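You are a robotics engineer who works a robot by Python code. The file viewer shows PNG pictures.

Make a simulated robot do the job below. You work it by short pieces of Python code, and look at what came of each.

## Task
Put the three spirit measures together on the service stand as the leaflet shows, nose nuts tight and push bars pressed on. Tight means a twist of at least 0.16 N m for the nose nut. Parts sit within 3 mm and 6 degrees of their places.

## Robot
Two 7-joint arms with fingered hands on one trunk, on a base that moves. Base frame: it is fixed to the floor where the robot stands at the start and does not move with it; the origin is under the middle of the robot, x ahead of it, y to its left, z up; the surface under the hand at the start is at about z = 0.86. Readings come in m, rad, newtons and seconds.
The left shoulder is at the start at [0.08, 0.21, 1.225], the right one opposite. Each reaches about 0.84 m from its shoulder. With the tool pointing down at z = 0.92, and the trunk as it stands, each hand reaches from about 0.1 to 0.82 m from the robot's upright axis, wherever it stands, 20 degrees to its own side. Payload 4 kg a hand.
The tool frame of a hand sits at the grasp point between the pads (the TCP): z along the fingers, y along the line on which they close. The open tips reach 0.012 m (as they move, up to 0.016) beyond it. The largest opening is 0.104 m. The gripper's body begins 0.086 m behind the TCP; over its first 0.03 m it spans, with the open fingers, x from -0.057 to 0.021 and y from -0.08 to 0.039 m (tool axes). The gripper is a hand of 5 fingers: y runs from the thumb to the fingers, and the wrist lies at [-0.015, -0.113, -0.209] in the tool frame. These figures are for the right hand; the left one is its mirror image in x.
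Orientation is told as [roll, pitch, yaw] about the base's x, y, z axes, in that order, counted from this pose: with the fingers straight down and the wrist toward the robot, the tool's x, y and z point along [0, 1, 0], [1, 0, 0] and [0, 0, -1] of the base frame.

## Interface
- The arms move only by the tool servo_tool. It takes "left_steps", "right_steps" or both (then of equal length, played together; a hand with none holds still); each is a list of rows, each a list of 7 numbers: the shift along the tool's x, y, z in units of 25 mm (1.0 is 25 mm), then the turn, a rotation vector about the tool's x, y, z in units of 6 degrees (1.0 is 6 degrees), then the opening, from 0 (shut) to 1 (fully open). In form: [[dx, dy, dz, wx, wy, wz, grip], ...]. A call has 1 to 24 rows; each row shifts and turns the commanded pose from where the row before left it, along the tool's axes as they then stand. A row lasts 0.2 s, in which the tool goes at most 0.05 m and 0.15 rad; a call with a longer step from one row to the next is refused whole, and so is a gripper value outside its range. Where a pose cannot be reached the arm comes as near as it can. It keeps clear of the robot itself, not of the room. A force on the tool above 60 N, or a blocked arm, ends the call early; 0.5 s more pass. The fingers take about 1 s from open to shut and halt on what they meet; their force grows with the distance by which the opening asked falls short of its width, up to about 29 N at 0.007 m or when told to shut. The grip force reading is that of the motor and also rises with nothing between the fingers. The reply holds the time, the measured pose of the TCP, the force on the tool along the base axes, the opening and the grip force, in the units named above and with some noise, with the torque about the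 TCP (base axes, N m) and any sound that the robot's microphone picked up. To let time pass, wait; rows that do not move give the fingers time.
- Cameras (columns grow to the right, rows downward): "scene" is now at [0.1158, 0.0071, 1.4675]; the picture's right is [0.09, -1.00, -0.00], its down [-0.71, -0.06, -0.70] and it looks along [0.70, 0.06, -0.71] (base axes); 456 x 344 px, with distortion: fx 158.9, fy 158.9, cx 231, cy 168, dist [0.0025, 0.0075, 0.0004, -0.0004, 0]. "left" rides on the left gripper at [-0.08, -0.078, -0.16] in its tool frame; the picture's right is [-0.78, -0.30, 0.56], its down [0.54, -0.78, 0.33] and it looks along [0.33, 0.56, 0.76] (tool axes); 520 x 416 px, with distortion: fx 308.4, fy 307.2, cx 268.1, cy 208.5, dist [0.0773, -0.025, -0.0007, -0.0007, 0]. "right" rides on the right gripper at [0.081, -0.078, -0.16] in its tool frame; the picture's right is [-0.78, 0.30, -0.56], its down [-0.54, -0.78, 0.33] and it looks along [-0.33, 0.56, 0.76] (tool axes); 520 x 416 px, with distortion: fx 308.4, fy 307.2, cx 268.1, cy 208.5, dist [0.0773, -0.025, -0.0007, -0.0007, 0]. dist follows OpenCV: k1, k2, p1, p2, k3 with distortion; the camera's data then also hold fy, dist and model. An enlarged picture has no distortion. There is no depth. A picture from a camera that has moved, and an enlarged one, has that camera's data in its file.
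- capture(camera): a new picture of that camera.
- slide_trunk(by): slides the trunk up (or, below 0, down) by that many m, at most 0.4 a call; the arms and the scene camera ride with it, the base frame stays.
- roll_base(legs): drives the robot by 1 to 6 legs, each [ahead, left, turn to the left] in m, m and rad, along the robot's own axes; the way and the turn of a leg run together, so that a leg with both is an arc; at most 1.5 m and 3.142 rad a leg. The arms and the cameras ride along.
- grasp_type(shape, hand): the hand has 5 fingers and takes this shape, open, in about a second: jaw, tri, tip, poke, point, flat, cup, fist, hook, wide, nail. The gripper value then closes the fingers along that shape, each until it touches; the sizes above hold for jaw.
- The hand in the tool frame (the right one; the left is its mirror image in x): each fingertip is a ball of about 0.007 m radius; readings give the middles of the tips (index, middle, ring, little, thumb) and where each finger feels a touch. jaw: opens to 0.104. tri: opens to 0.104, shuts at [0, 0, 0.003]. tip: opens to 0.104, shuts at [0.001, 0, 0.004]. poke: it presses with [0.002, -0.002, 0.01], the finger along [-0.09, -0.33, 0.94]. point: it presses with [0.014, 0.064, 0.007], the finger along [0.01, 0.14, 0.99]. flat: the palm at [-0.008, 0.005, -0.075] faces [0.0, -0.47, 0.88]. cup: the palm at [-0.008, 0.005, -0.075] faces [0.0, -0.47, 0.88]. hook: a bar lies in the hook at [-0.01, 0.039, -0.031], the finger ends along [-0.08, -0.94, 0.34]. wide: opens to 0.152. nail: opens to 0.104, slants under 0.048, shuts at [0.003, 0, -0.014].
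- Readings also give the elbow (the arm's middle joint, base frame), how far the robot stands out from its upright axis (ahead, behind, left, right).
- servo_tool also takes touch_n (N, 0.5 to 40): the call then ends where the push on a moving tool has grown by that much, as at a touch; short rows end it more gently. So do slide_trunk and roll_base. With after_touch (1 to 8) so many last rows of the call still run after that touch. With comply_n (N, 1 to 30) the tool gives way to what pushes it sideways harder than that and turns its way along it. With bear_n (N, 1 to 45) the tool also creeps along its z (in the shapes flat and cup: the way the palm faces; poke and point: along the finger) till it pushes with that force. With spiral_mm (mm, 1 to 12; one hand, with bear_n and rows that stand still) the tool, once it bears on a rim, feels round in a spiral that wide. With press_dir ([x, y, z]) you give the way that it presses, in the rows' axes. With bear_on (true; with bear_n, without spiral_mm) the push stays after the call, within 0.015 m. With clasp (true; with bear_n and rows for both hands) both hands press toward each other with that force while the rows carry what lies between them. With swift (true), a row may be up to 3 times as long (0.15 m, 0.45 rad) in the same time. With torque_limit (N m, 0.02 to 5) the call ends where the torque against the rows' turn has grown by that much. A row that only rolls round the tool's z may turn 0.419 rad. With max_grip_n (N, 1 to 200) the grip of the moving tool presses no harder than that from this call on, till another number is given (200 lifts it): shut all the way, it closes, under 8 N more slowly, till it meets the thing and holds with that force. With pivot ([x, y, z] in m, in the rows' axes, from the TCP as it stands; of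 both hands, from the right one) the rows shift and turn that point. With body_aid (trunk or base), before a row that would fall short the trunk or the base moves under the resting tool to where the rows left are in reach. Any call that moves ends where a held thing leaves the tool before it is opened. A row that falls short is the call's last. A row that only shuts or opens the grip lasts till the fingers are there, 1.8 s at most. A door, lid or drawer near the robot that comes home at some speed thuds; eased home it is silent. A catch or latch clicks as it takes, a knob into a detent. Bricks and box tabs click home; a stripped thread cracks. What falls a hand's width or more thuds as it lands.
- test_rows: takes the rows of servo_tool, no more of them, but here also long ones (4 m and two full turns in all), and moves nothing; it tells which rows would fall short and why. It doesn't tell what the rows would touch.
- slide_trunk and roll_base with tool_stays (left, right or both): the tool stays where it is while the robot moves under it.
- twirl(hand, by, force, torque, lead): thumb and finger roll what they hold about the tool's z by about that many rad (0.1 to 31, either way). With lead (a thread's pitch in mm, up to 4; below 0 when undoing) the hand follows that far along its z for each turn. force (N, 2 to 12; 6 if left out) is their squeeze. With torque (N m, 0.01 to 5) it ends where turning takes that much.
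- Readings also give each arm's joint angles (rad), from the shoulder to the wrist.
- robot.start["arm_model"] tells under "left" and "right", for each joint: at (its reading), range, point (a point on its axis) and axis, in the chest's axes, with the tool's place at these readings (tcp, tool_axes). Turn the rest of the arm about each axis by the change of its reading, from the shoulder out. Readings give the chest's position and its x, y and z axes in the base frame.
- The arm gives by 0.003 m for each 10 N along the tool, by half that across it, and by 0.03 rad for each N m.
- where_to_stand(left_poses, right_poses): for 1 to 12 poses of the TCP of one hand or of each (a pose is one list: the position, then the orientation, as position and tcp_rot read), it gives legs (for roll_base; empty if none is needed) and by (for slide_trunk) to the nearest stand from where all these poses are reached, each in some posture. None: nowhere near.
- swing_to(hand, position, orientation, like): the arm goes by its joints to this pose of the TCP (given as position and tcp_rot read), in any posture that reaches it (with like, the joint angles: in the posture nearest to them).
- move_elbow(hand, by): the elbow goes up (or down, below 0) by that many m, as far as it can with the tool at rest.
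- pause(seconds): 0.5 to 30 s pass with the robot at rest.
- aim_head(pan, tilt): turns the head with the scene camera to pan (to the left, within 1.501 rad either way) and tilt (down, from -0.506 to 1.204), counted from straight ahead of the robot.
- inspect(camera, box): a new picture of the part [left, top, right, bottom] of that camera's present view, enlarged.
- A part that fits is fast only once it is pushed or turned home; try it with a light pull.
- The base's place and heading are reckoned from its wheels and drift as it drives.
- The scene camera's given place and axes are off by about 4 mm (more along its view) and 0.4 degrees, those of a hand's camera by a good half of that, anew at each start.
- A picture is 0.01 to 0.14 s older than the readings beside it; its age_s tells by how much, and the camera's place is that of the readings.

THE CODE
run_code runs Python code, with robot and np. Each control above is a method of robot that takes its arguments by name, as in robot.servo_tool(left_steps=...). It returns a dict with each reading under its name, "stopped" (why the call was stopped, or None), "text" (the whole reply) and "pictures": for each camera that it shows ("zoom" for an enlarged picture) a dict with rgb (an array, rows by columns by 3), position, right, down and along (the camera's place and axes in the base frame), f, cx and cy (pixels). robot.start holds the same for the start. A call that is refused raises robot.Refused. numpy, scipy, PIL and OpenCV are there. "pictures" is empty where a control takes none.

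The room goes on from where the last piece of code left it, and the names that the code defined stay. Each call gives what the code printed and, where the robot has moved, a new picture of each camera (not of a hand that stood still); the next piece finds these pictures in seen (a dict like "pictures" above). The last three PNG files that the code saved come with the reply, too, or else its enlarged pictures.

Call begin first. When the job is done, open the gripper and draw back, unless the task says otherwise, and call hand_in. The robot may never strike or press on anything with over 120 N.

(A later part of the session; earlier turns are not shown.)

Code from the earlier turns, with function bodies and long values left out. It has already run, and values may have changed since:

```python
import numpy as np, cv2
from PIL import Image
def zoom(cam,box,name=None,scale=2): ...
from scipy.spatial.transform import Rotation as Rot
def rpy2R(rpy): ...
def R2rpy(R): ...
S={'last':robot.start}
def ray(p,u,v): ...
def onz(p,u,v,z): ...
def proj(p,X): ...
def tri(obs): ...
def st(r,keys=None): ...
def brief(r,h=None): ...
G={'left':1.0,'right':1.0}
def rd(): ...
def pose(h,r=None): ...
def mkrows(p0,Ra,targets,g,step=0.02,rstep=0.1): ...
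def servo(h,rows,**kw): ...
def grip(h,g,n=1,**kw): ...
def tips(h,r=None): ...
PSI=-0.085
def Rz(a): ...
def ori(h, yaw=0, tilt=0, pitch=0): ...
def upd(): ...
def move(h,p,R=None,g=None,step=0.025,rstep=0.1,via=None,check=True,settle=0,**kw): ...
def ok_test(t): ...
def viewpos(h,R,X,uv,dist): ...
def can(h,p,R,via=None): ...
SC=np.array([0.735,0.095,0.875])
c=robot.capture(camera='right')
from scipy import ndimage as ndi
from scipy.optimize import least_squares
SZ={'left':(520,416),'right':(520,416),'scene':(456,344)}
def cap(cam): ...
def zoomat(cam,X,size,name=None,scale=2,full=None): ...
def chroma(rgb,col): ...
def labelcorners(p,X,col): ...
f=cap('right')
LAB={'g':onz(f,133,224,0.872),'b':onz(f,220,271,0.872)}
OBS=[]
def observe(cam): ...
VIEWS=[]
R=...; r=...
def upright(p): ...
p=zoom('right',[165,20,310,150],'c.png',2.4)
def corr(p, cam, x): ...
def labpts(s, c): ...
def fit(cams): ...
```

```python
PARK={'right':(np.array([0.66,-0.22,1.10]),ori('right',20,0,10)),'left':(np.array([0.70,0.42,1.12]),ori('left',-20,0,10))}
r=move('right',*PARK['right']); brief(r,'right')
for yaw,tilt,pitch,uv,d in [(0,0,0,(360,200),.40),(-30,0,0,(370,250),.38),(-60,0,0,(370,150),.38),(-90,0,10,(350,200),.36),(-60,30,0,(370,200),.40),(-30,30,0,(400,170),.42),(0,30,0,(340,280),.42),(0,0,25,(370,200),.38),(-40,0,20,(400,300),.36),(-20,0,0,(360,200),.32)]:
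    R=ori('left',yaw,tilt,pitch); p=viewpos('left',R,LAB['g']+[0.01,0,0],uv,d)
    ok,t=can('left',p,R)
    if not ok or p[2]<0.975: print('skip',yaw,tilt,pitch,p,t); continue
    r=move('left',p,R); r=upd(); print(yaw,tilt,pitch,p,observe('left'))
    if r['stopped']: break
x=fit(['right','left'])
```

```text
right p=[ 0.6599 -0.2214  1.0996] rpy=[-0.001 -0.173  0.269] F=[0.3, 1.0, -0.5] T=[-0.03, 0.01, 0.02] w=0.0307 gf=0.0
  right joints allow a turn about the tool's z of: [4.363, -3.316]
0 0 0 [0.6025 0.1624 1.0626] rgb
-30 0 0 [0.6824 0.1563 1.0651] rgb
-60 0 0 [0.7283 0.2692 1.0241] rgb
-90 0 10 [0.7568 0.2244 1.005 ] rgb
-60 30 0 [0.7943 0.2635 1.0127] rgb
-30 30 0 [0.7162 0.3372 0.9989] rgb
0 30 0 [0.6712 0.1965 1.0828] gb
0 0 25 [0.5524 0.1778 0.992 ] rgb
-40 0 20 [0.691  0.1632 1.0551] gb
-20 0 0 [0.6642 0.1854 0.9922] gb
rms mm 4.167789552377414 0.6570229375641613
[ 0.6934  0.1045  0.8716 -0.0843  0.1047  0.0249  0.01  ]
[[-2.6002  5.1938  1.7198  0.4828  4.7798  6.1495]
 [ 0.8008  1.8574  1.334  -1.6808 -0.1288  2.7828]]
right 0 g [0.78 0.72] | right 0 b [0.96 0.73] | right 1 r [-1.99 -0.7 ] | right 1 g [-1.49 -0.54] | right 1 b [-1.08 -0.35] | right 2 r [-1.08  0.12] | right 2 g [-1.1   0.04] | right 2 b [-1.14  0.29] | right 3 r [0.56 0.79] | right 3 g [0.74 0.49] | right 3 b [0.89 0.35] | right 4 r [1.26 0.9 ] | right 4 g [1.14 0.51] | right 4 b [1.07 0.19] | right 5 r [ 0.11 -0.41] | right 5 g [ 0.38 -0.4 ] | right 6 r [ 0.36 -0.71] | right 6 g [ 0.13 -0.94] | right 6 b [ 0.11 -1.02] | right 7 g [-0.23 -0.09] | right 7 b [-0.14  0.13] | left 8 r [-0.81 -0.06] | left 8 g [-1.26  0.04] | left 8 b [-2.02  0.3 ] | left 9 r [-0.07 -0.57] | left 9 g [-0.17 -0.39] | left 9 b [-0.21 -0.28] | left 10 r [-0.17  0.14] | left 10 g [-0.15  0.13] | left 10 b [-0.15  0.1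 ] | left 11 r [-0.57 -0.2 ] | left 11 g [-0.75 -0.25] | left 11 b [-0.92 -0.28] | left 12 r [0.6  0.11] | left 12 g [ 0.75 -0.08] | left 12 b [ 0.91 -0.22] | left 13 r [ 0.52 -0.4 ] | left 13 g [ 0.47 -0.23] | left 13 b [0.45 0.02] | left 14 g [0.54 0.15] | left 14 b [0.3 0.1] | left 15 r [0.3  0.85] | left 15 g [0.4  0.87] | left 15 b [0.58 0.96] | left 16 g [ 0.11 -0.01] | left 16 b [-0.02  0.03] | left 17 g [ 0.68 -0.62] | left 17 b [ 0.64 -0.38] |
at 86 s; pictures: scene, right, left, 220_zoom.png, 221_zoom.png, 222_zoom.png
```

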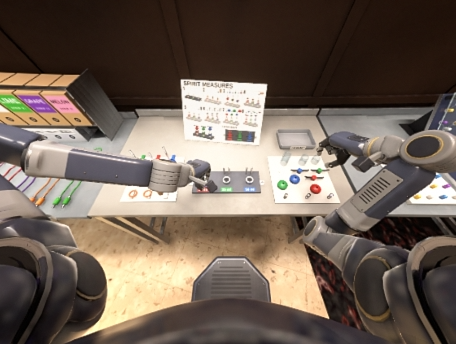

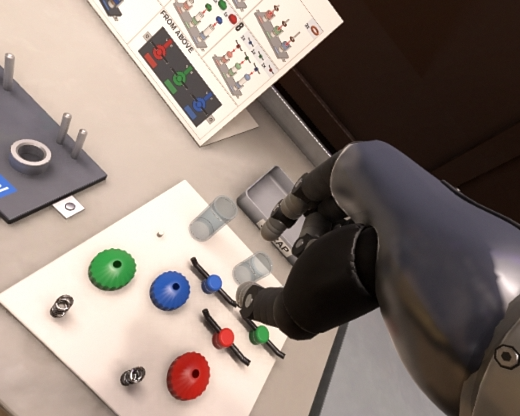

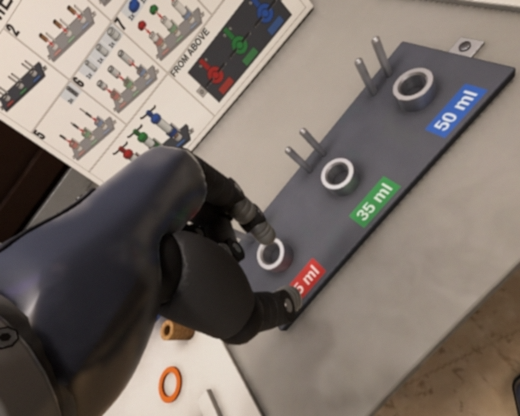

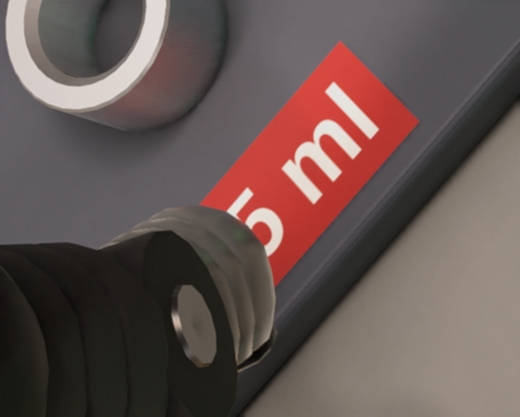

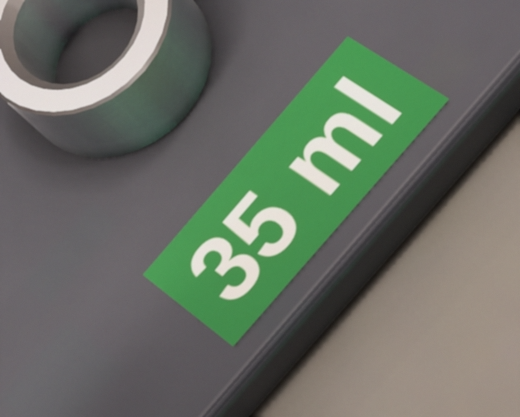

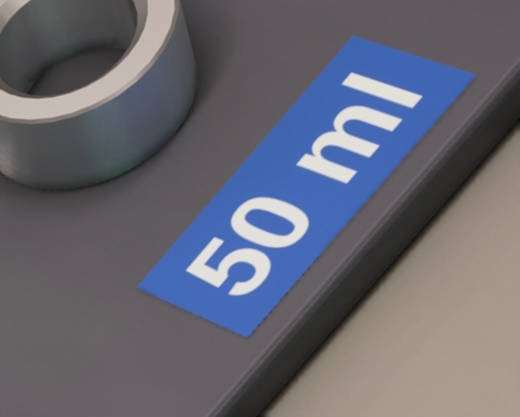

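```python
XC={'right':x[7:13].copy(),'left':x[13:19].copy(),'scene':np.zeros(6)}
STAND=x[:7].copy(); PSI=-0.0843
EX=Rz(PSI)@[1,0,0];EY=Rz(PSI)@[0,1,0];EZ=np.array([0,0,1.])
for c,k in zip('rgb',[1,0,-1]): LAB[c]=STAND[:3]+k*0.105*EY
def C(p,cam): return None if p is None else corr(p,cam,XC[cam])
def look(cam,X,size,name=None,scale=2):
    return C(zoomat(cam,X,size,name,scale),cam)
def circ(c,r,n=90,ax=None,a0=0,a1=2*np.pi):
    a=np.linspace(a0,a1,n,endpoint=False)
    if ax is None: e1,e2=np.array([1.,0,0]),np.array([0,1.,0])
    else:
        ax=np.array(ax)/np.linalg.norm(ax);e1=np.cross([0,1.,0],ax);e1/=np.linalg.norm(e1);e2=np.cross(ax,e1)
    return np.array(c)+r*(np.outer(np.cos(a),e1)+np.outer(np.sin(a),e2))
def show(p,name,circles=(),pts=(),lines=(),scale=2,grid=False):
    im=cv2.resize(p['rgb'],None,fx=scale,fy=scale,interpolation=cv2.INTER_CUBIC)
    def T(X): return (np.atleast_2d(proj(p,X))+0.5)*scale-0.5
    for cc in circles:
        for u,v in T(circ(cc[0],cc[1],60,cc[2] if len(cc)>2 else None)): cv2.circle(im,(int(round(u)),int(round(v))),1,(255,0,255),-1)
    for X in pts:
        u,v=T(X)[0];cv2.drawMarker(im,(int(round(u)),int(round(v))),(0,255,255),cv2.MARKER_CROSS,14,1)
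    for A,B in lines:
        a=T(A)[0];b=T(B)[0];cv2.line(im,tuple(int(round(t)) for t in a),tuple(int(round(t)) for t in b),(255,255,0),1)
    if name: Image.fromarray(im).save(name)
    return im
def px(u,v,scale=2): return ((u+0.5)/scale-0.5,(v+0.5)/scale-0.5)
def edges(p,c,r,chan,sign,rng,ax=None,n=90,minstr=0):
    ch=ndi.gaussian_filter(chan(p['rgb'].astype(float)),0.8)
    P=proj(p,circ(c,r,n,ax));t=np.roll(P,-1,0)-np.roll(P,1,0);N=np.stack([t[:,1],-t[:,0]],1);N/=np.linalg.norm(N,axis=1)[:,None]
    if ((P-P.mean(0))*N).sum()<0: N=-N
    k=max(2,rng*p['f']/np.linalg.norm(np.array(c)-p['position']));ss=np.arange(-k,k+.01,0.25);out=[]
    for i in range(n):
        u=P[i,0]+ss*N[i,0];v=P[i,1]+ss*N[i,1]
        if u.min()<1 or v.min()<1 or u.max()>ch.shape[1]-2 or v.max()>ch.shape[0]-2: continue
        g=np.gradient(ndi.gaussian_filter1d(ndi.map_coordinates(ch,[v,u],order=1),2))*4
        g=np.abs(g) if sign==0 else g*sign
        j=np.argmax(g)
        if 0<j<len(ss)-1 and g[j]>minstr: out.append((u[j],v[j],g[j],i))
    return np.array(out)
def planepts(p,uv,z):
    return np.array([onz(p,u,v,z) for u,v in uv[:,:2]])
gray=lambda a:a.mean(2)
def fitcirc(ps,c,r,chan=gray,sign=0,free='xy',rngs=(0.003,0.0012,0.0007),sel=None,verbose=True):
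    c=np.array(c,float);x=np.r_[c,r];idx=['xyzr'.index(k) for k in free]
    for rng in rngs:
        E=[edges(p,x[:3],x[3],chan,sign,rng) for p in ps]
        if sel: E=[e[sel(p,e,x)] for p,e in zip(ps,E)]
        E=[e[e[:,2]>0.25*np.percentile(e[:,2],80)] for e in E]
        RY=[(p['position'],np.array([ray(p,u,v)[1] for u,v in e[:,:2]])) for p,e in zip(ps,E)]
        def res(y):
            z=x.copy();z[idx]=y;o=[]
            for O,D in RY:
                Q=O+D*((z[2]-O[2])/D[:,2])[:,None];o.append((np.linalg.norm(Q[:,:2]-z[:2],axis=1)-z[3])*1000)
            return np.concatenate(o)
        s=least_squares(res,x[idx],loss='cauchy',f_scale=max(0.15,rng*150),x_scale=0.001);x[idx]=s.x
    rr=res(s.x)
    if verbose: print('circle',x.round(5),'inl',int((np.abs(rr)<0.3).sum()),'/',len(rr))
    return x
# per-view label-registered pictures
def regview(i):
    v=VIEWS[i];obs=[o for o in OBS if o['view']==i]
    def res(y):
        return np.concatenate([((proj(corr(C(o['p'],o['cam']),0,y),labpts(STAND,o['c']))-o['q'])/o['p']['f']*350).ravel() for o in obs]+[y[:3]/0.001*0.05,y[3:]/0.003*0.05])
    y=least_squares(res,np.zeros(6),x_scale=0.001).x
    return corr(C(v['full'],v['cam']),0,y)
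RV=[regview(i) for i in range(len(VIEWS))]
X,e=tri([(RV[0],158.5,188),(RV[7],149,299.5),(RV[17],337,173.5)]);print(X,e)
sk=fitcirc([RV[i] for i in [0,1,2,3,4,5,6,7]],X,0.017,sign=-1,free='xyzr')
print((sk[:3]-LAB['g'])@np.stack([EX,EY,EZ],1))
r=move('left',[0.70,0.50,1.10],ori('left',-20,0,0),via=[([0.68,0.25,1.10],None)]); upd()
```

```text
[0.7337 0.1012 0.8893] [0.0007157593347338674, 0.0003775496523115663, 0.0004369586333844496]
circle [0.7332 0.1015 0.891  0.0167] inl 420 / 720
[0.0399 0.0004 0.0194]
at 92 s; pictures: scene, left
```

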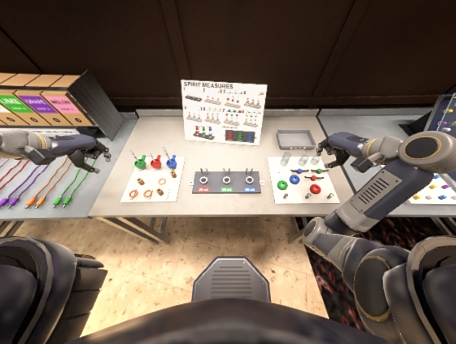

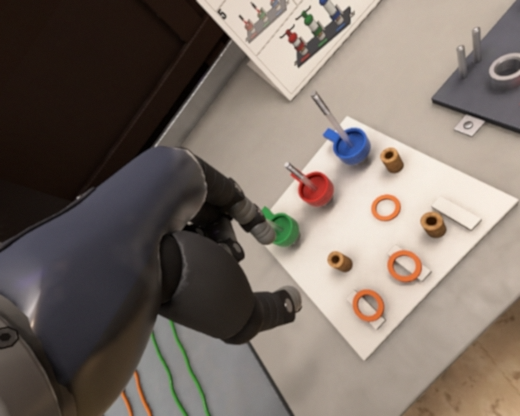

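```python
SOCK={c:LAB[c]+0.040*EX+[0,0,0.0194] for c in 'rgb'}
def calib_scene():
    f=cap('scene');obs=[]
    for c in 'rgb':
        p=zoomat('scene',LAB[c],0.06,full=f);q=labelcorners(p,LAB[c]+0,c)
        if q is not None: obs.append((p,q,c))
    def res(y): return np.concatenate([((proj(corr(p,0,y),labpts(STAND,c))-q)*0.7).ravel() for p,q,c in obs]+[y[:3]/0.004*0.2,y[3:]/0.007*0.2])
    s=least_squares(res,np.zeros(6),x_scale=0.001);print('scene',len(obs),s.x*1000,np.sqrt((s.fun**2).mean()))
    return s.x
XC['scene']=calib_scene()
LM=np.array([0.78,0.46,0.89])
A1=look('left',[0.83,0.44,0.93],0.15,'a.png',2.3)
A2=look('left',[0.72,0.46,0.87],0.17,'b.png',2.3)
AS=look('scene',[0.78,0.46,0.90],0.27,'c.png',2.6)
AF=C(cap('left'),'left')
```

```text
scene 3 [ 0.3071  0.9518  4.6464 -4.3652 -1.5422  2.525 ] 0.08360690400702585
at 92 s; pictures: a.png, b.png, c.png
```

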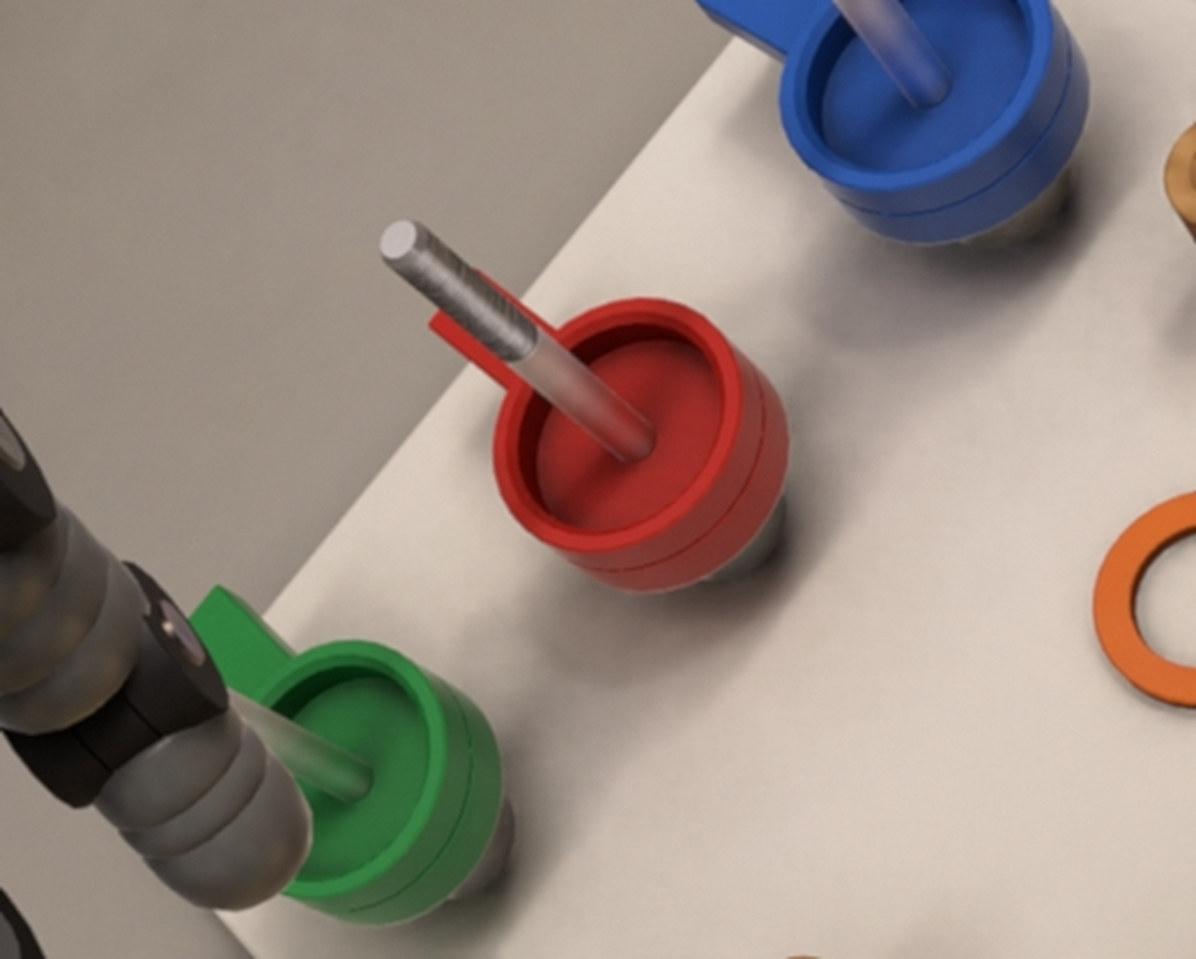

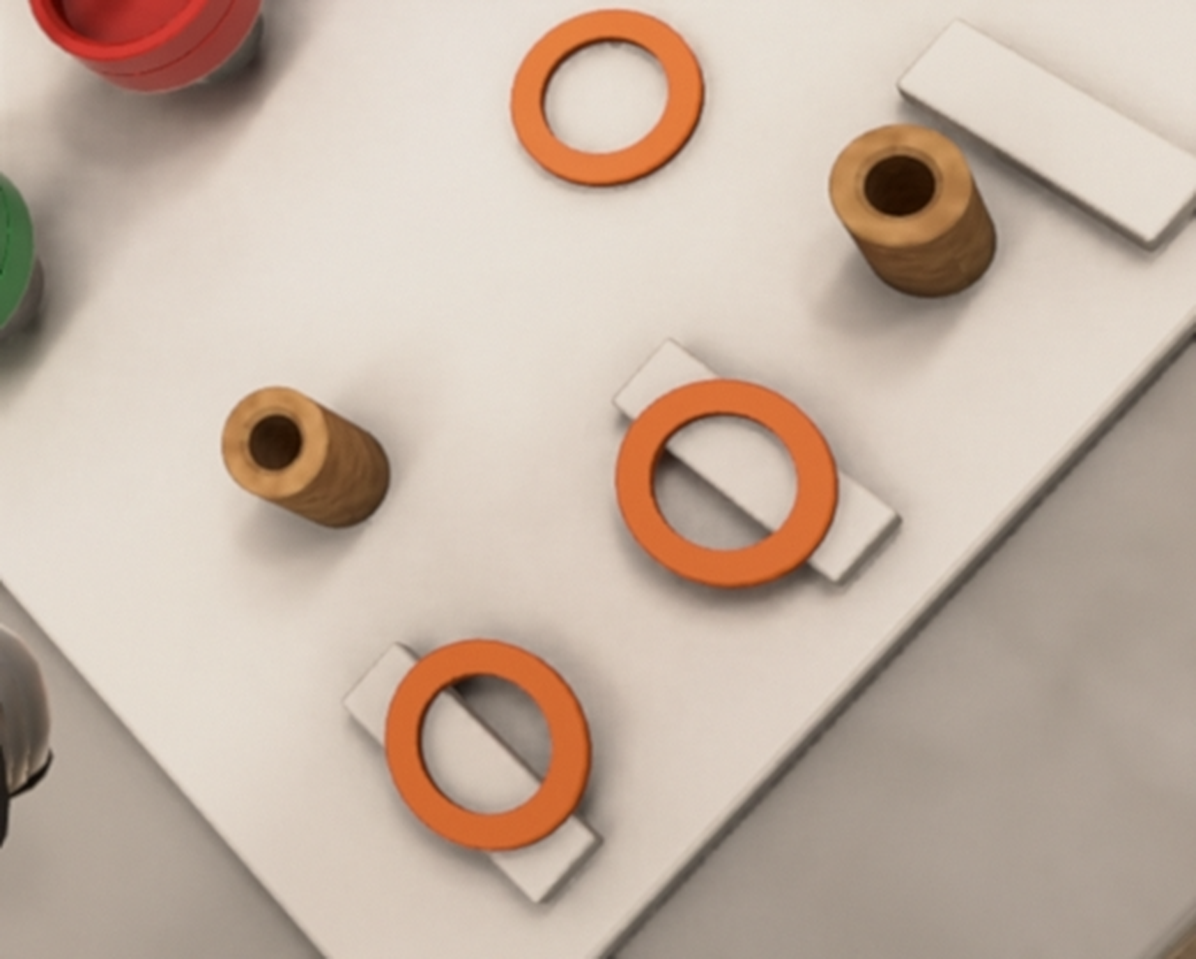

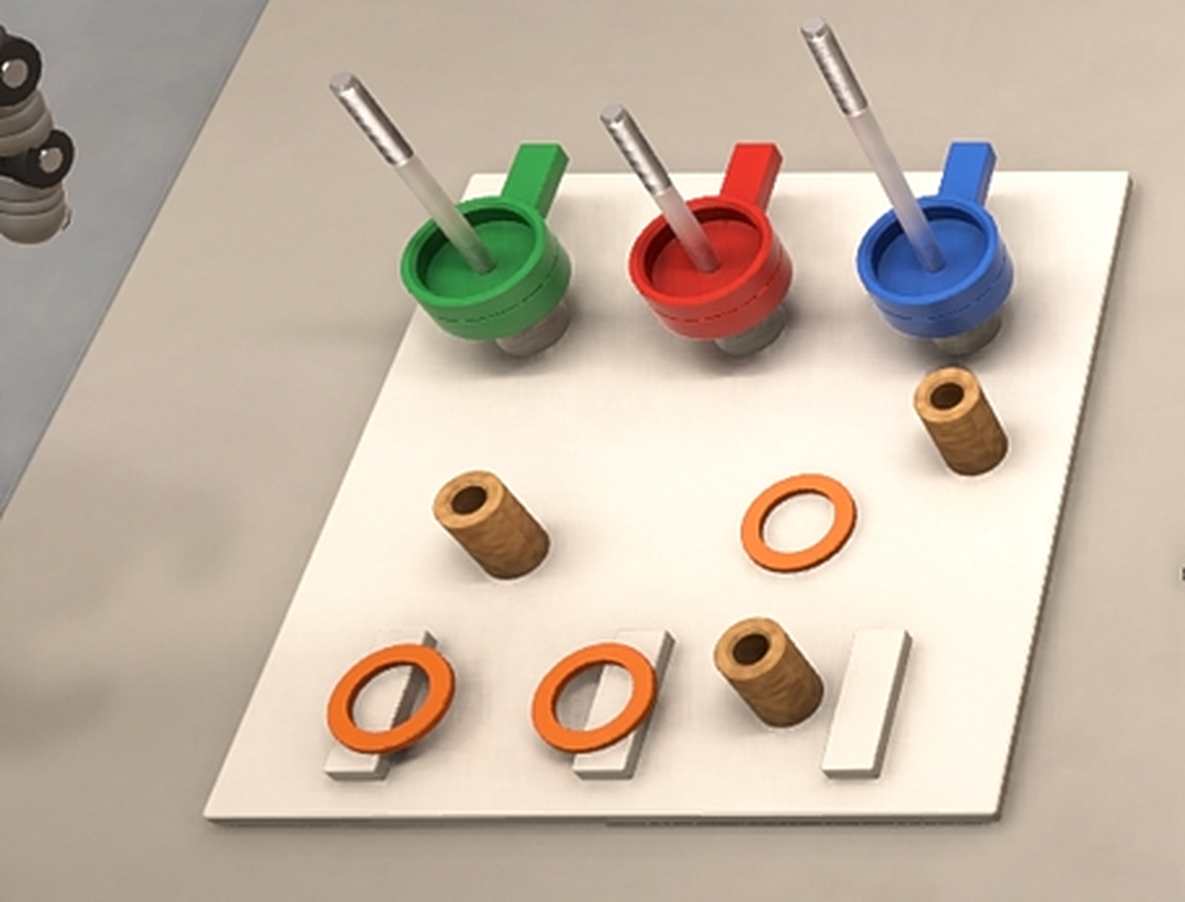

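```python
def T2(*obs):
    X,e=tri([(p,*px(u,v,s)) for p,u,v,s in obs]);return X,np.round(np.array(e)*1000,2)
pts={'corkL':T2((A2,275,442,2.3),(AS,468,499,2.6)),'corkF':T2((A2,899,184,2.3),(AS,750,649,2.6)),
'ringflat':T2((A2,607,96,2.3),(AS,799,522,2.6)),'ringM':T2((A2,726,481,2.3),(AS,594,697,2.6)),'ringL':T2((A2,488,744,2.3),(AS,391,698,2.6)),
'redtop':T2((A1,400,240,2.3),(AS,613,112,2.6)),'redbot':T2((A1,634,440,2.3),(AS,708,262,2.6)),'redrim':T2((A1,618,424,2.3),(AS,701,251,2.6)),
'barcorner':T2((A2,1150,243,2.3),(AS,823,768,2.6)),'redthr':T2((A1,517,341,2.3),(AS,657,184,2.6))}
for k,v in pts.items(): print(k,v)
r=move('left',[0.80,0.58,1.08],ori('left',-60,15,0)); upd()
B1=look('left',[0.83,0.45,0.93],0.20,'a.png',2.3)
B2=look('left',[0.73,0.46,0.87],0.20,'b.png',2.3)
BF=C(cap('left'),'left')
```

```text
corkL (array([0.7609, 0.4918, 0.9009]), array([0.44, 0.44]))
corkF (array([0.7006, 0.3953, 0.9006]), array([0.22, 0.22]))
ringflat (array([0.7628, 0.4016, 0.8702]), array([0.52, 0.52]))
ringM (array([0.7004, 0.4502, 0.8784]), array([0.41, 0.41]))
ringL (array([0.7054, 0.512 , 0.8783]), array([0.49, 0.49]))
redtop (array([0.8459, 0.4321, 0.9804]), array([0.25, 0.25]))
redbot (array([0.8449, 0.4321, 0.9053]), array([0.48, 0.48]))
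redrim (array([0.8447, 0.4319, 0.9118]), array([0.36, 0.36]))
barcorner (array([0.6724, 0.379 , 0.8738]), array([0.85, 0.85]))
redthr (array([0.8449, 0.4323, 0.9464]), array([0.53, 0.53]))
TEST: left hand would fall short: row 8 (row 8: joint 4 at its end (1 is at the shoulder); short by 0.004 m and 0.017 rad; no clear posture reaches the last pose from here; it does with the base 0.1 m ahead and 0.0 to the left; it does with the tool turned by [0.105, -0.244, 0.0] rad about the base axes; with body_aid the robot looks for a place from which the rows are in reach)
left fingertips at the last pose, as now bent (base frame): [[0.809, 0.56, 1.077], [0.817, 0.593, 1.124], [0.832, 0.603, 1.128], [0.843, 0.609, 1.132], [0.789, 0.602, 1.078]]
Traceback (most recent call last):
  File "code16", line 8, in <module>
    r=move('left',[0.80,0.58,1.08],ori('left',-60,15,0)); upd()
  File "code8", line 21, in move
    print('TEST:',t['text']); raise RuntimeError('would fall short')
                              ^^^^^^^^^^^^^^^^^^^^^^^^^^^^^^^^^^^^^^
RuntimeError: would fall short
at 92 s; pictures: scene
```

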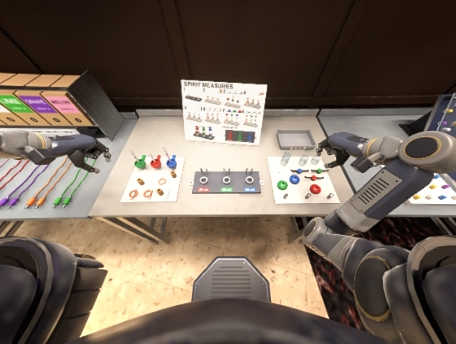

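```python
org=lambda a:a[...,0]-a[...,2]
for k in ['ringflat','ringM','ringL']:
    print(k);a=fitcirc([A2,AS],pts[k][0],0.0175,org,-1,'xyzr');b=fitcirc([A2,AS],pts[k][0],0.0115,org,1,'xyzr')
for k in ['corkL','corkF']:
    print(k);a=fitcirc([A2,AS],pts[k][0],0.005,gray,1,'xyzr',rngs=(0.0015,0.001,0.0006));b=fitcirc([A2],a[:3],0.010,gray,0,'xyr',rngs=(0.001,0.0006))
zb=0.9118
P={'corkL':pts['corkL'][0],'corkF':pts['corkF'][0],'corkB':onz(AS,*px(946,395,2.6),0.9007)}
P['bodyr']=np.array([0.8449,0.4321,zb])
P['bodyg']=onz(AS,*px(474,251,2.6),zb);P['bodyb']=onz(AS,*px(928,251,2.6),zb)
def height_on_axis(p,u,v,X):
    o,d=ray(p,u,v);t=((np.array(X)-o)[:2]@d[:2])/(d[:2]@d[:2]);Q=o+t*d;return Q[2],np.linalg.norm((Q-X)[:2])
print(P)
print('g top',height_on_axis(AS,*px(342,81,2.6),P['bodyg']),'thr',height_on_axis(AS,*px(401,155,2.6),P['bodyg']))
print('b top',height_on_axis(AS,*px(813,25,2.6),P['bodyb']),'thr',height_on_axis(AS,*px(854,108,2.6),P['bodyb']))
X=P['bodyr']
show(A1,'a.png',circles=[(X,0.022),(X,0.018),(X-[0,0,0.018],0.022),(X-[0,0,0.007],0.018),([*X[:2],0.9804],0.003)],scale=2.3)
show(A2,'b.png',circles=[(P['corkF'],0.01),(P['corkF']-[0,0,0.034],0.01),(P['corkL'],0.01),(P['corkL']-[0,0,0.034],0.01),(pts['ringflat'][0],0.0175)],scale=2.3)
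show(AS,'c.png',circles=[(X,0.022),(X-[0,0,0.018],0.022),([*X[:2],0.867],0.011),(P['corkB'],0.01),(P['corkB']-[0,0,0.034],0.01)],scale=2.6)
```

```text
ringflat
circle [0.7629 0.402  0.8702 0.0179] inl 121 / 180
circle [0.7627 0.4021 0.8706 0.0118] inl 113 / 180
ringM
circle [0.7007 0.4506 0.8777 0.0179] inl 117 / 180
circle [0.7004 0.4506 0.8789 0.0119] inl 119 / 180
ringL
circle [0.7059 0.5126 0.8775 0.018 ] inl 129 / 180
circle [0.7057 0.5124 0.8791 0.0118] inl 121 / 180
corkL
circle [0.7608 0.492  0.9003 0.0052] inl 120 / 180
circle [0.7611 0.4922 0.9003 0.0104] inl 83 / 90
corkF
circle [0.7004 0.3955 0.9002 0.0052] inl 118 / 180
circle [0.7006 0.3954 0.9002 0.0104] inl 75 / 80
{'corkL': array([0.7609, 0.4918, 0.9009]), 'corkF': array([0.7006, 0.3953, 0.9006]), 'corkB': array([0.788 , 0.3485, 0.9007]), 'bodyr': array([0.8449, 0.4321, 0.9118]), 'bodyg': array([0.8517, 0.5066, 0.9118]), 'bodyb': array([0.8386, 0.3573, 0.9118])}
g top (np.float64(0.995795847859741), np.float64(9.953583570351839e-05)) thr (np.float64(0.9608952076795173), np.float64(0.0004070127709043442))
b top (np.float64(1.020160652574982), np.float64(0.0001734626049739151)) thr (np.float64(0.9836447485099353), np.float64(0.00020343998856848754))
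at 92 s; pictures: a.png, b.png, c.png
```

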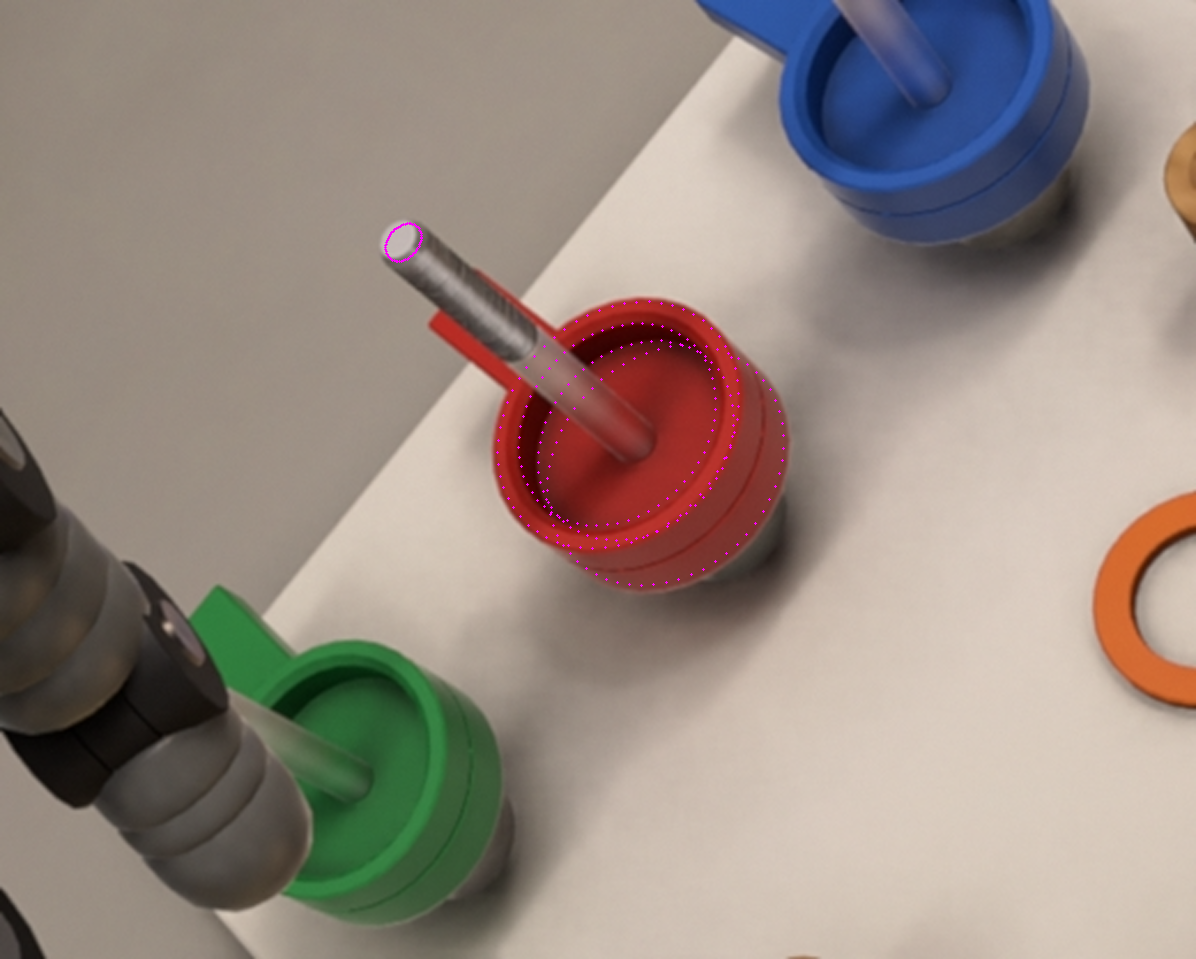

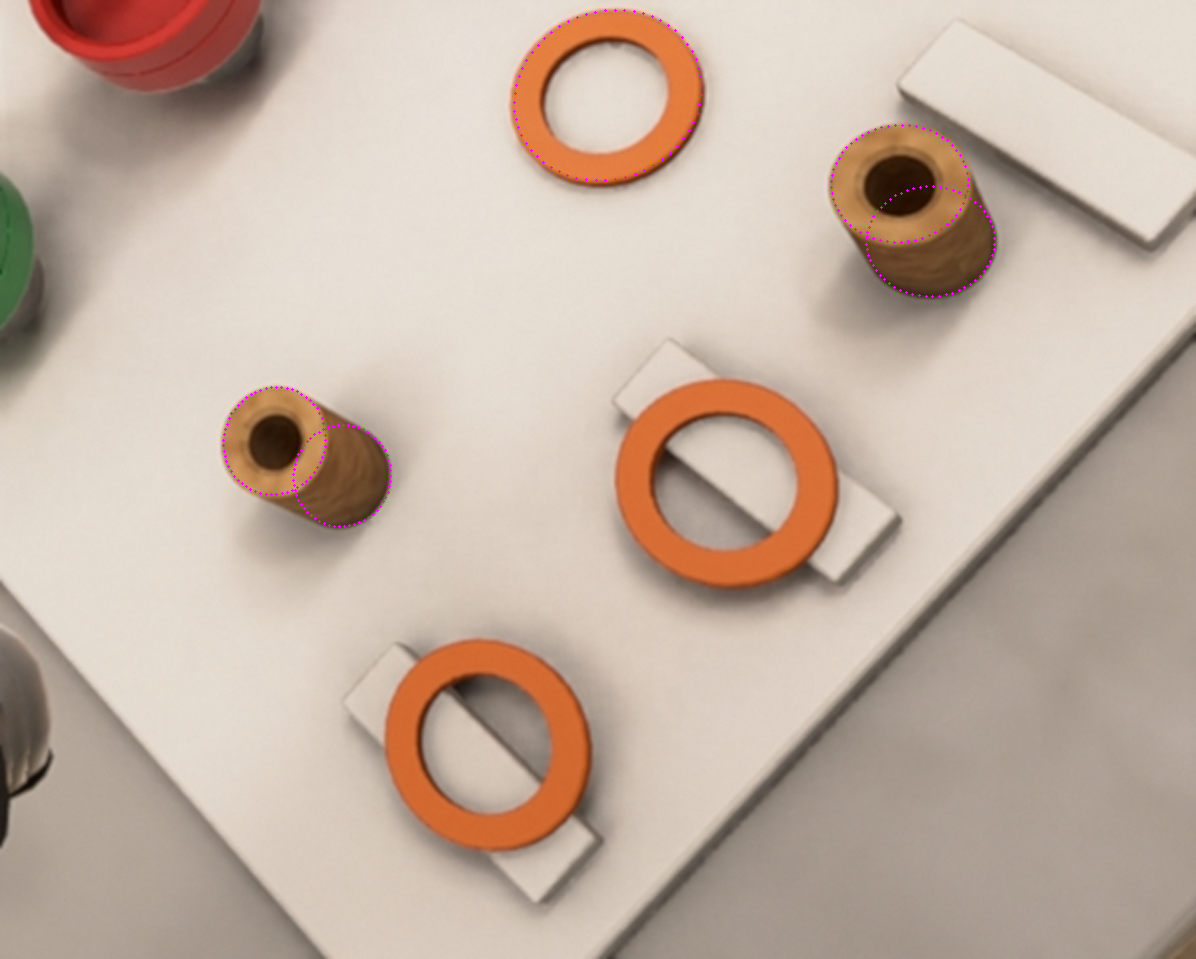

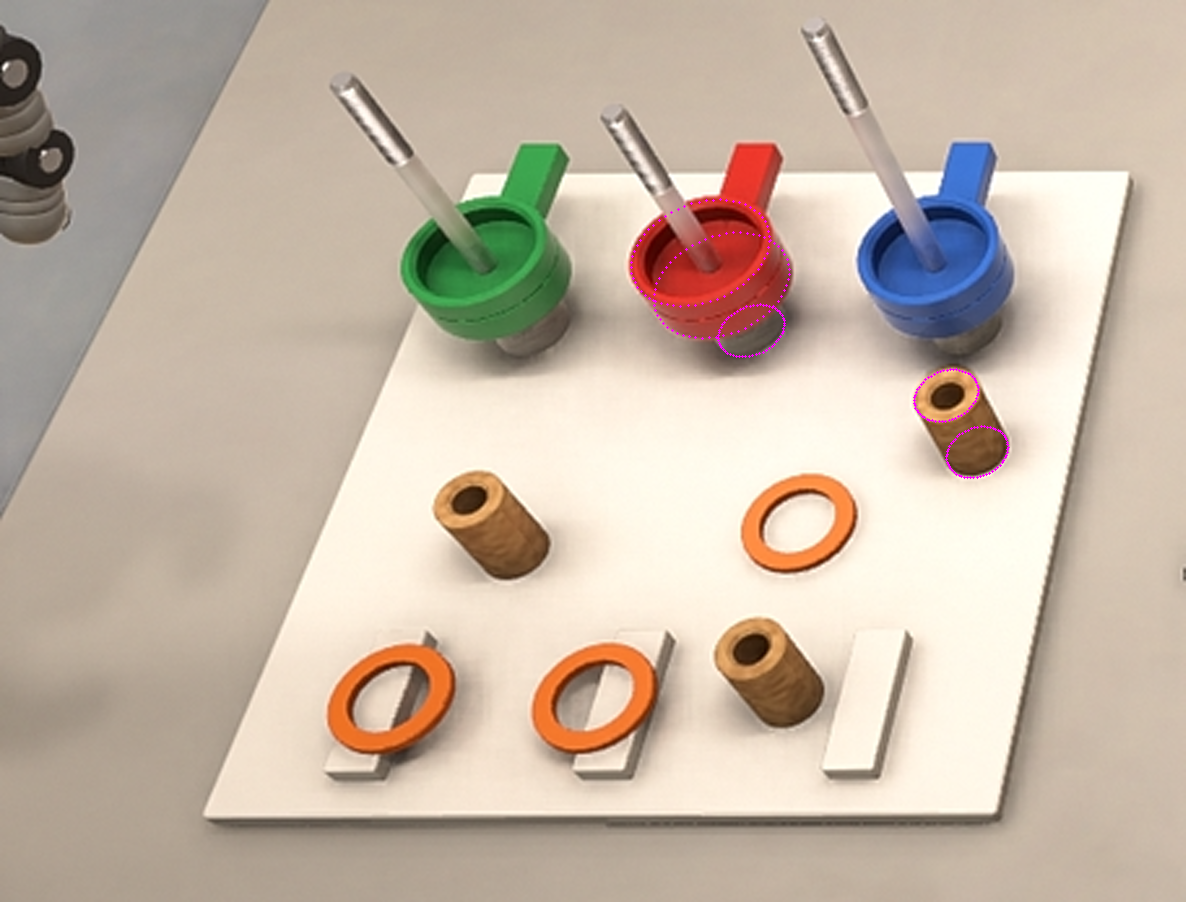

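```python
AM=robot.start['arm_model']
def fk(h,q,chest=None):
    m=AM[h];R=np.eye(3);t=np.zeros(3);J=[];pts=[]
    for i in range(7):
        a=np.array(m['axis'][i]);a=a/np.linalg.norm(a);p=np.array(m['point'][i])
        J.append((R@a,R@p+t))
        Ri=Rot.from_rotvec(a*(q[i]-m['at'][i])).as_matrix()
        t=R@(p-Ri@p)+t;R=R@Ri
    P=R@np.array(m['tcp'])+t;Rt=R@np.array(m['tool_axes']).T
    cp,cR=chest if chest is not None else getchest()
    return cp+cR@P,cR@Rt,[(cR@a,cp+cR@p) for a,p in J]
def getchest():
    r=S['last'];A=np.array(r['chest axes'])
    if A[0,1]*r['robot x, y, heading'][2]>0: A=A.T
    return np.array(r['chest position']),A
# which way are the chest axes given?
r=S['last'];A=np.array(r['chest axes']);print(A,r['robot x, y, heading'])
for h in ['left','right']:
    for M in (A,A.T):
        p,R,_=fk(h,r[h+'_joint angles'],(np.array(r['chest position']),M));print(h,p-r[h+'_position'],R2rpy(R)-r[h+'_tcp_rot'])
```

```text
[[ 0.9965 -0.0832 -0.0019]
 [ 0.0832  0.9965 -0.0006]
 [ 0.0019  0.0005  1.    ]] [0.2501, 0.1168, -0.083]
left [-0.0721  0.0691  0.0046] [ 0.0043 -0.0063  0.1663]
left [-0.0036  0.0006  0.0026] [ 0.002  -0.0031 -0.0003]
right [0.0476 0.0724 0.0023] [ 0.0003 -0.0061  0.1663]
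right [-0.0041  0.0003  0.001 ] [ 0.0006 -0.0021 -0.0004]
at 92 s; pictures: none, as the robot has not moved
```

```python
def ik(h,p,R,q0=None,chest=None,w=0.02):
    m=AM[h];lo,hi=np.array(m['range']).T;lo=lo+0.03;hi=hi-0.03
    ch=chest or getchest()
    q=np.clip(np.array(q0 if q0 is not None else S['last'][h+'_joint angles'],float),lo,hi)
    mid=(lo+hi)/2;half=(hi-lo)/2
    for it in range(80):
        P,Rt,J=fk(h,q,ch)
        e=np.r_[p-P,0.3*Rot.from_matrix(R@Rt.T).as_rotvec()]
        Jm=np.array([np.r_[np.cross(a,P-o),0.3*a] for a,o in J]).T
        u=(q-mid)/half;W=np.diag(1/(1+20*u**8))
        Ji=W@Jm.T@np.linalg.inv(Jm@W@Jm.T+1e-4*np.eye(6))
        dq=Ji@e+(np.eye(7)-Ji@Jm)@(-0.15*u**5*(it<60))
        dq*=min(1,0.3/np.abs(dq).max());q=np.clip(q+dq,lo,hi)
    P,Rt,J=fk(h,q,ch)
    return q,np.linalg.norm(p-P)+0.3*Rot.from_matrix(R@Rt.T).magnitude(),J
def scan(h,targets,atts,chest=None):
    for a in atts:
        o=[]
        for n,X in targets.items():
            q,e,J=ik(h,np.array(X),ori(h,*a),chest=chest);lo,hi=np.array(AM[h]['range']).T
            mg=np.minimum(q-lo,hi-q);o.append(f"{n}:{'X%.0f'%(e*1000) if e>0.002 else 'j%d %.2f'%(mg.argmin()+1,mg.min())} ez{J[3][1][2]:.2f}")
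        print(a,' | '.join(o))
tg={'bg':P['bodyg']-[0,0,.01],'bb':P['bodyb']-[0,0,.01],'sr':SOCK['r']+[0,0,.03],'sb':SOCK['b']+[0,0,.03],'sbH':SOCK['b']+[0,0,.16]}
scan('left',tg,[(y,t,0) for y in (-90,-60,-30,0,30,60,90) for t in (0,25)])
```

```text
(-90, 0, 0) bg:X127 ez1.20 | bb:j4 0.53 ez1.16 | sr:j6 0.73 ez1.12 | sb:j6 0.88 ez1.11 | sbH:j6 0.77 ez1.19
(-90, 25, 0) bg:X389 ez1.20 | bb:X192 ez1.20 | sr:j6 0.47 ez1.16 | sb:j4 0.51 ez1.14 | sbH:j6 0.52 ez1.21
(-60, 0, 0) bg:j4 0.35 ez1.16 | bb:j6 0.78 ez1.11 | sr:j6 0.84 ez1.07 | sb:j6 0.97 ez1.08 | sbH:j6 0.84 ez1.18
(-60, 25, 0) bg:X258 ez1.21 | bb:X8 ez1.17 | sr:j6 0.71 ez1.10 | sb:j6 0.91 ez1.09 | sbH:j6 0.79 ez1.16
(-30, 0, 0) bg:j1 0.84 ez1.10 | bb:j1 0.89 ez1.07 | sr:j4 0.80 ez1.03 | sb:j6 0.81 ez1.07 | sbH:j6 0.72 ez1.22
(-30, 25, 0) bg:X48 ez1.17 | bb:j6 0.77 ez1.10 | sr:j6 0.84 ez1.04 | sb:j6 1.05 ez1.05 | sbH:j6 0.89 ez1.14
(0, 0, 0) bg:j1 0.81 ez1.06 | bb:j1 0.91 ez1.05 | sr:j6 0.63 ez1.02 | sb:j6 0.54 ez1.11 | sbH:j6 0.55 ez1.29
(0, 25, 0) bg:j4 0.77 ez1.09 | bb:j1 0.85 ez1.04 | sr:j4 0.77 ez0.99 | sb:j6 0.90 ez1.02 | sbH:j6 0.70 ez1.15
(30, 0, 0) bg:j1 0.85 ez1.06 | bb:j6 0.69 ez1.05 | sr:j6 0.40 ez0.99 | sb:j6 0.45 ez1.22 | sbH:j6 0.39 ez1.34
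(30, 25, 0) bg:j1 0.81 ez1.03 | bb:j1 0.88 ez1.01 | sr:j4 0.67 ez0.99 | sb:j6 0.59 ez1.01 | sbH:j6 0.40 ez1.24
(60, 0, 0) bg:j6 0.63 ez1.07 | bb:j6 0.43 ez1.11 | sr:j1 0.60 ez1.06 | sb:j6 0.34 ez1.24 | sbH:j6 0.26 ez1.35
(60, 25, 0) bg:j1 0.87 ez1.01 | bb:j6 0.81 ez1.00 | sr:j1 0.37 ez1.03 | sb:j6 0.53 ez1.03 | sbH:j6 0.18 ez1.29
(90, 0, 0) bg:j6 0.44 ez1.15 | bb:j6 0.39 ez1.22 | sr:j7 0.25 ez1.26 | sb:j6 0.22 ez1.23 | sbH:j6 0.09 ez1.34
(90, 25, 0) bg:j6 0.70 ez1.02 | bb:j6 0.54 ez1.00 | sr:j1 0.48 ez1.03 | sb:j6 0.49 ez1.14 | sbH:X40 ez1.38
at 92 s; pictures: none, as the robot has not moved
```

```python
def tipsW(h,r=None):
    p,R=pose(h,r); return p+tips(h,r)@R.T
def ballcircles(p,h,idx=(0,1,4),rad=0.007):
    return [(X,rad,X-p['position']) for X in tipsW(h)[list(idx)]]
r=st(robot.grasp_type(shape='tri',hand='left')); G['left']=1.0
grip('left',0.38)
X=np.array([0.7005,0.3954,0.9005])
R=ori('left',-30,0,0)
r=move('left',X+[0,0,0.03],R,via=[(X+[0,0,0.12],R)],settle=2); upd(); brief(S['last'],'left'); print(tips('left'))
p=look('left',X+[0,0,0.012],0.09)
cf=fitcirc([p],X,0.0052,gray,1,'xy',rngs=(0.003,0.001,0.0006))
show(p,'a.png',circles=ballcircles(p,'left')+[(cf[:3],0.0102)],pts=[pose('left')[0]])
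p=look('scene',X+[0,0,0.03],0.12)
show(p,'b.png',circles=ballcircles(p,'left')+[(cf[:3],0.0102)],pts=[pose('left')[0]])
p=look('right',X+[0,0,0.03],0.12)
```

```text
left p=[0.699  0.3954 0.9319] rpy=[-0.006 -0.005 -0.606] F=[0.3, -0.2, -0.6] T=[-0.01, -0.02, -0.01] w=0.0369 gf=0.1
  left_mean force: [-0.14, -0.31, 0.07]
  right_mean force: [-0.28, -0.09, 0.13]
[[-0.009   0.0268  0.0055]
 [ 0.0087  0.0265  0.0037]
 [ 0.0249 -0.0077 -0.0556]
 [ 0.0368 -0.0075 -0.0613]
 [-0.0002 -0.028   0.0029]]
circle [0.7038 0.395  0.9005 0.0052] inl 55 / 79
at 99 s; pictures: scene, left, a.png, b.png
```

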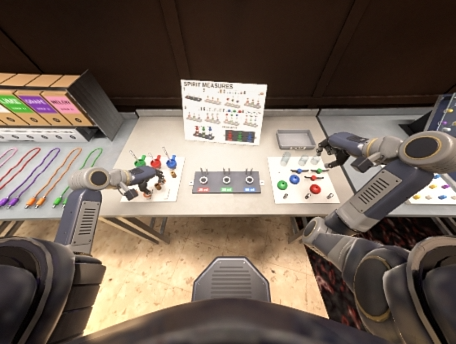

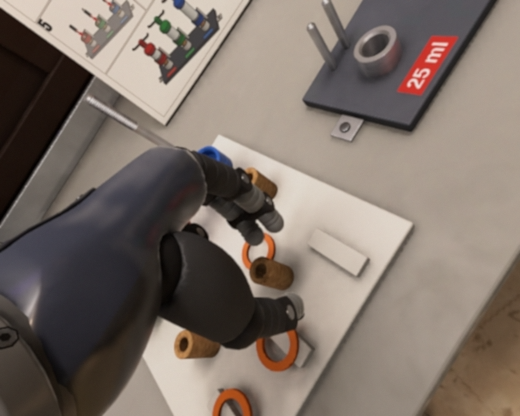

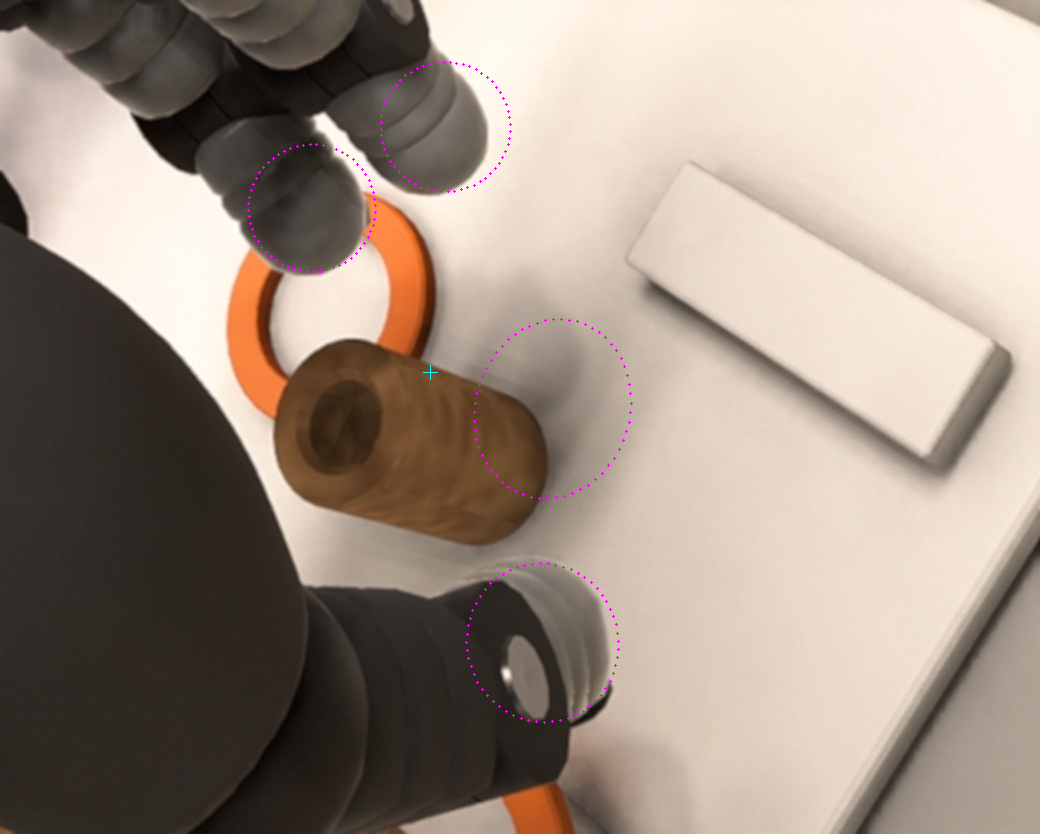

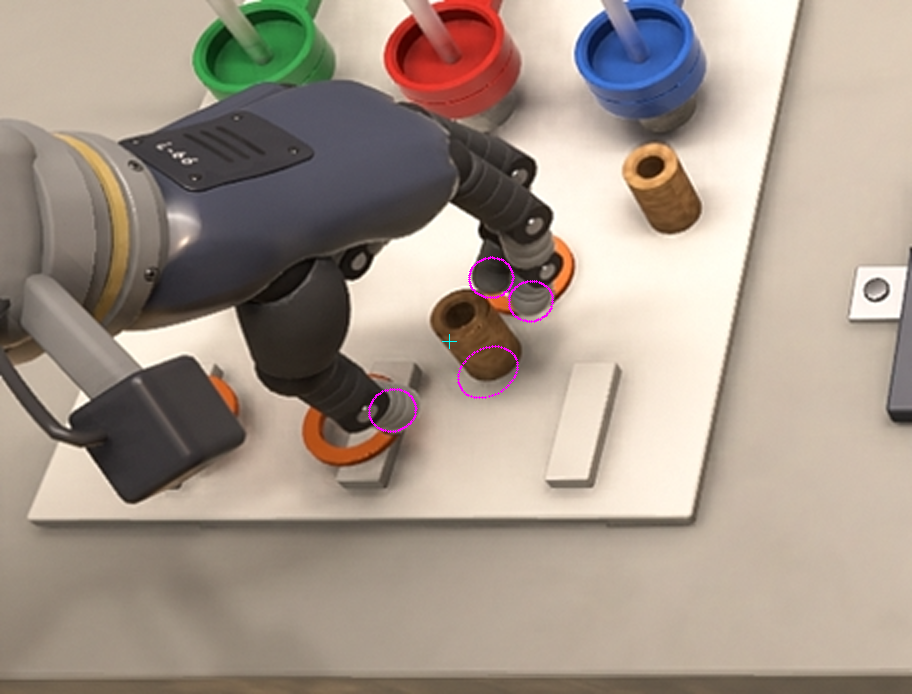

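```python
pL=look('left',X+[0,0,0.012],0.09)
pS=look('scene',[0.78,0.46,0.90],0.27)
cs=[(P[k],0.0102) for k in ['corkL','corkF','corkB']]+[(pts[k][0],0.0178) for k in ['ringflat','ringM','ringL']]+[(P['body'+c],0.0225) for c in 'rgb']
show(pS,'a.png',circles=cs,scale=2.6)
show(C(cap('left'),'left'),'b.png',circles=cs,scale=2.2)
p=look('scene',X+[0,0,0.03],0.12)
print(T2((pL,345,427,2),(p,457,316,2)))
print(S['last']['text'])
```

```text
(array([0.7279, 0.4101, 0.9005]), array([0.12, 0.12]))
time: 99.3
left_position: [0.699, 0.3954, 0.9319]
left_tcp_rot: [-0.006, -0.005, -0.606]
left_ft_force: [0.3, -0.2, -0.6]
left_mean force: [-0.14, -0.31, 0.07]
left_wrist_torque: [-0.01, -0.02, -0.01]
left_grip_width: 0.0369
left_gripper_force: 0.1
left_shape: tri
left_fingertips: [[-0.009, 0.0268, 0.0055], [0.0087, 0.0265, 0.0037], [0.0249, -0.0077, -0.0556], [0.0368, -0.0075, -0.0613], [-0.0002, -0.028, 0.0029]]
left_joint angles: [1.639, 0.625, -1.415, 1.813, 0.998, -1.306, -0.567]
left_elbow: [0.3327, 0.4981, 1.0391]
right_position: [0.6616, -0.2218, 1.0994]
right_tcp_rot: [-0.001, -0.173, 0.269]
right_ft_force: [0.0, 0.3, -0.1]
right_mean force: [-0.28, -0.09, 0.13]
right_wrist_torque: [0.0, 0.0, -0.01]
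right_grip_width: 0.0307
right_gripper_force: 0.1
right_shape: tip
right_fingertips: [[0.0, 0.0221, 0.0039], [-0.0086, -0.0046, -0.0468], [-0.0254, -0.0072, -0.055], [-0.0373, -0.0081, -0.0613], [-0.0003, -0.0226, 0.0023]]
right_joint angles: [0.464, 0.552, 0.195, 2.061, 0.635, -2.012, -0.553]
right_elbow: [0.4369, -0.1638, 1.0179]
trunk travel left (down, up): [-0.66, 0.18]
robot x, y, heading: [0.2501, 0.1168, -0.083]
stands out: [0.488, 0.27, 0.45, 0.423]
chest position: [0.2529, 0.1204, 1.2862]
chest axes: [[0.9965, -0.0832, -0.0018], [0.0832, 0.9965, -0.0003], [0.0018, 0.0001, 1.0]]
head pan, tilt: [-0.002, 0.949]
at 99 s; pictures: a.png, b.png
```

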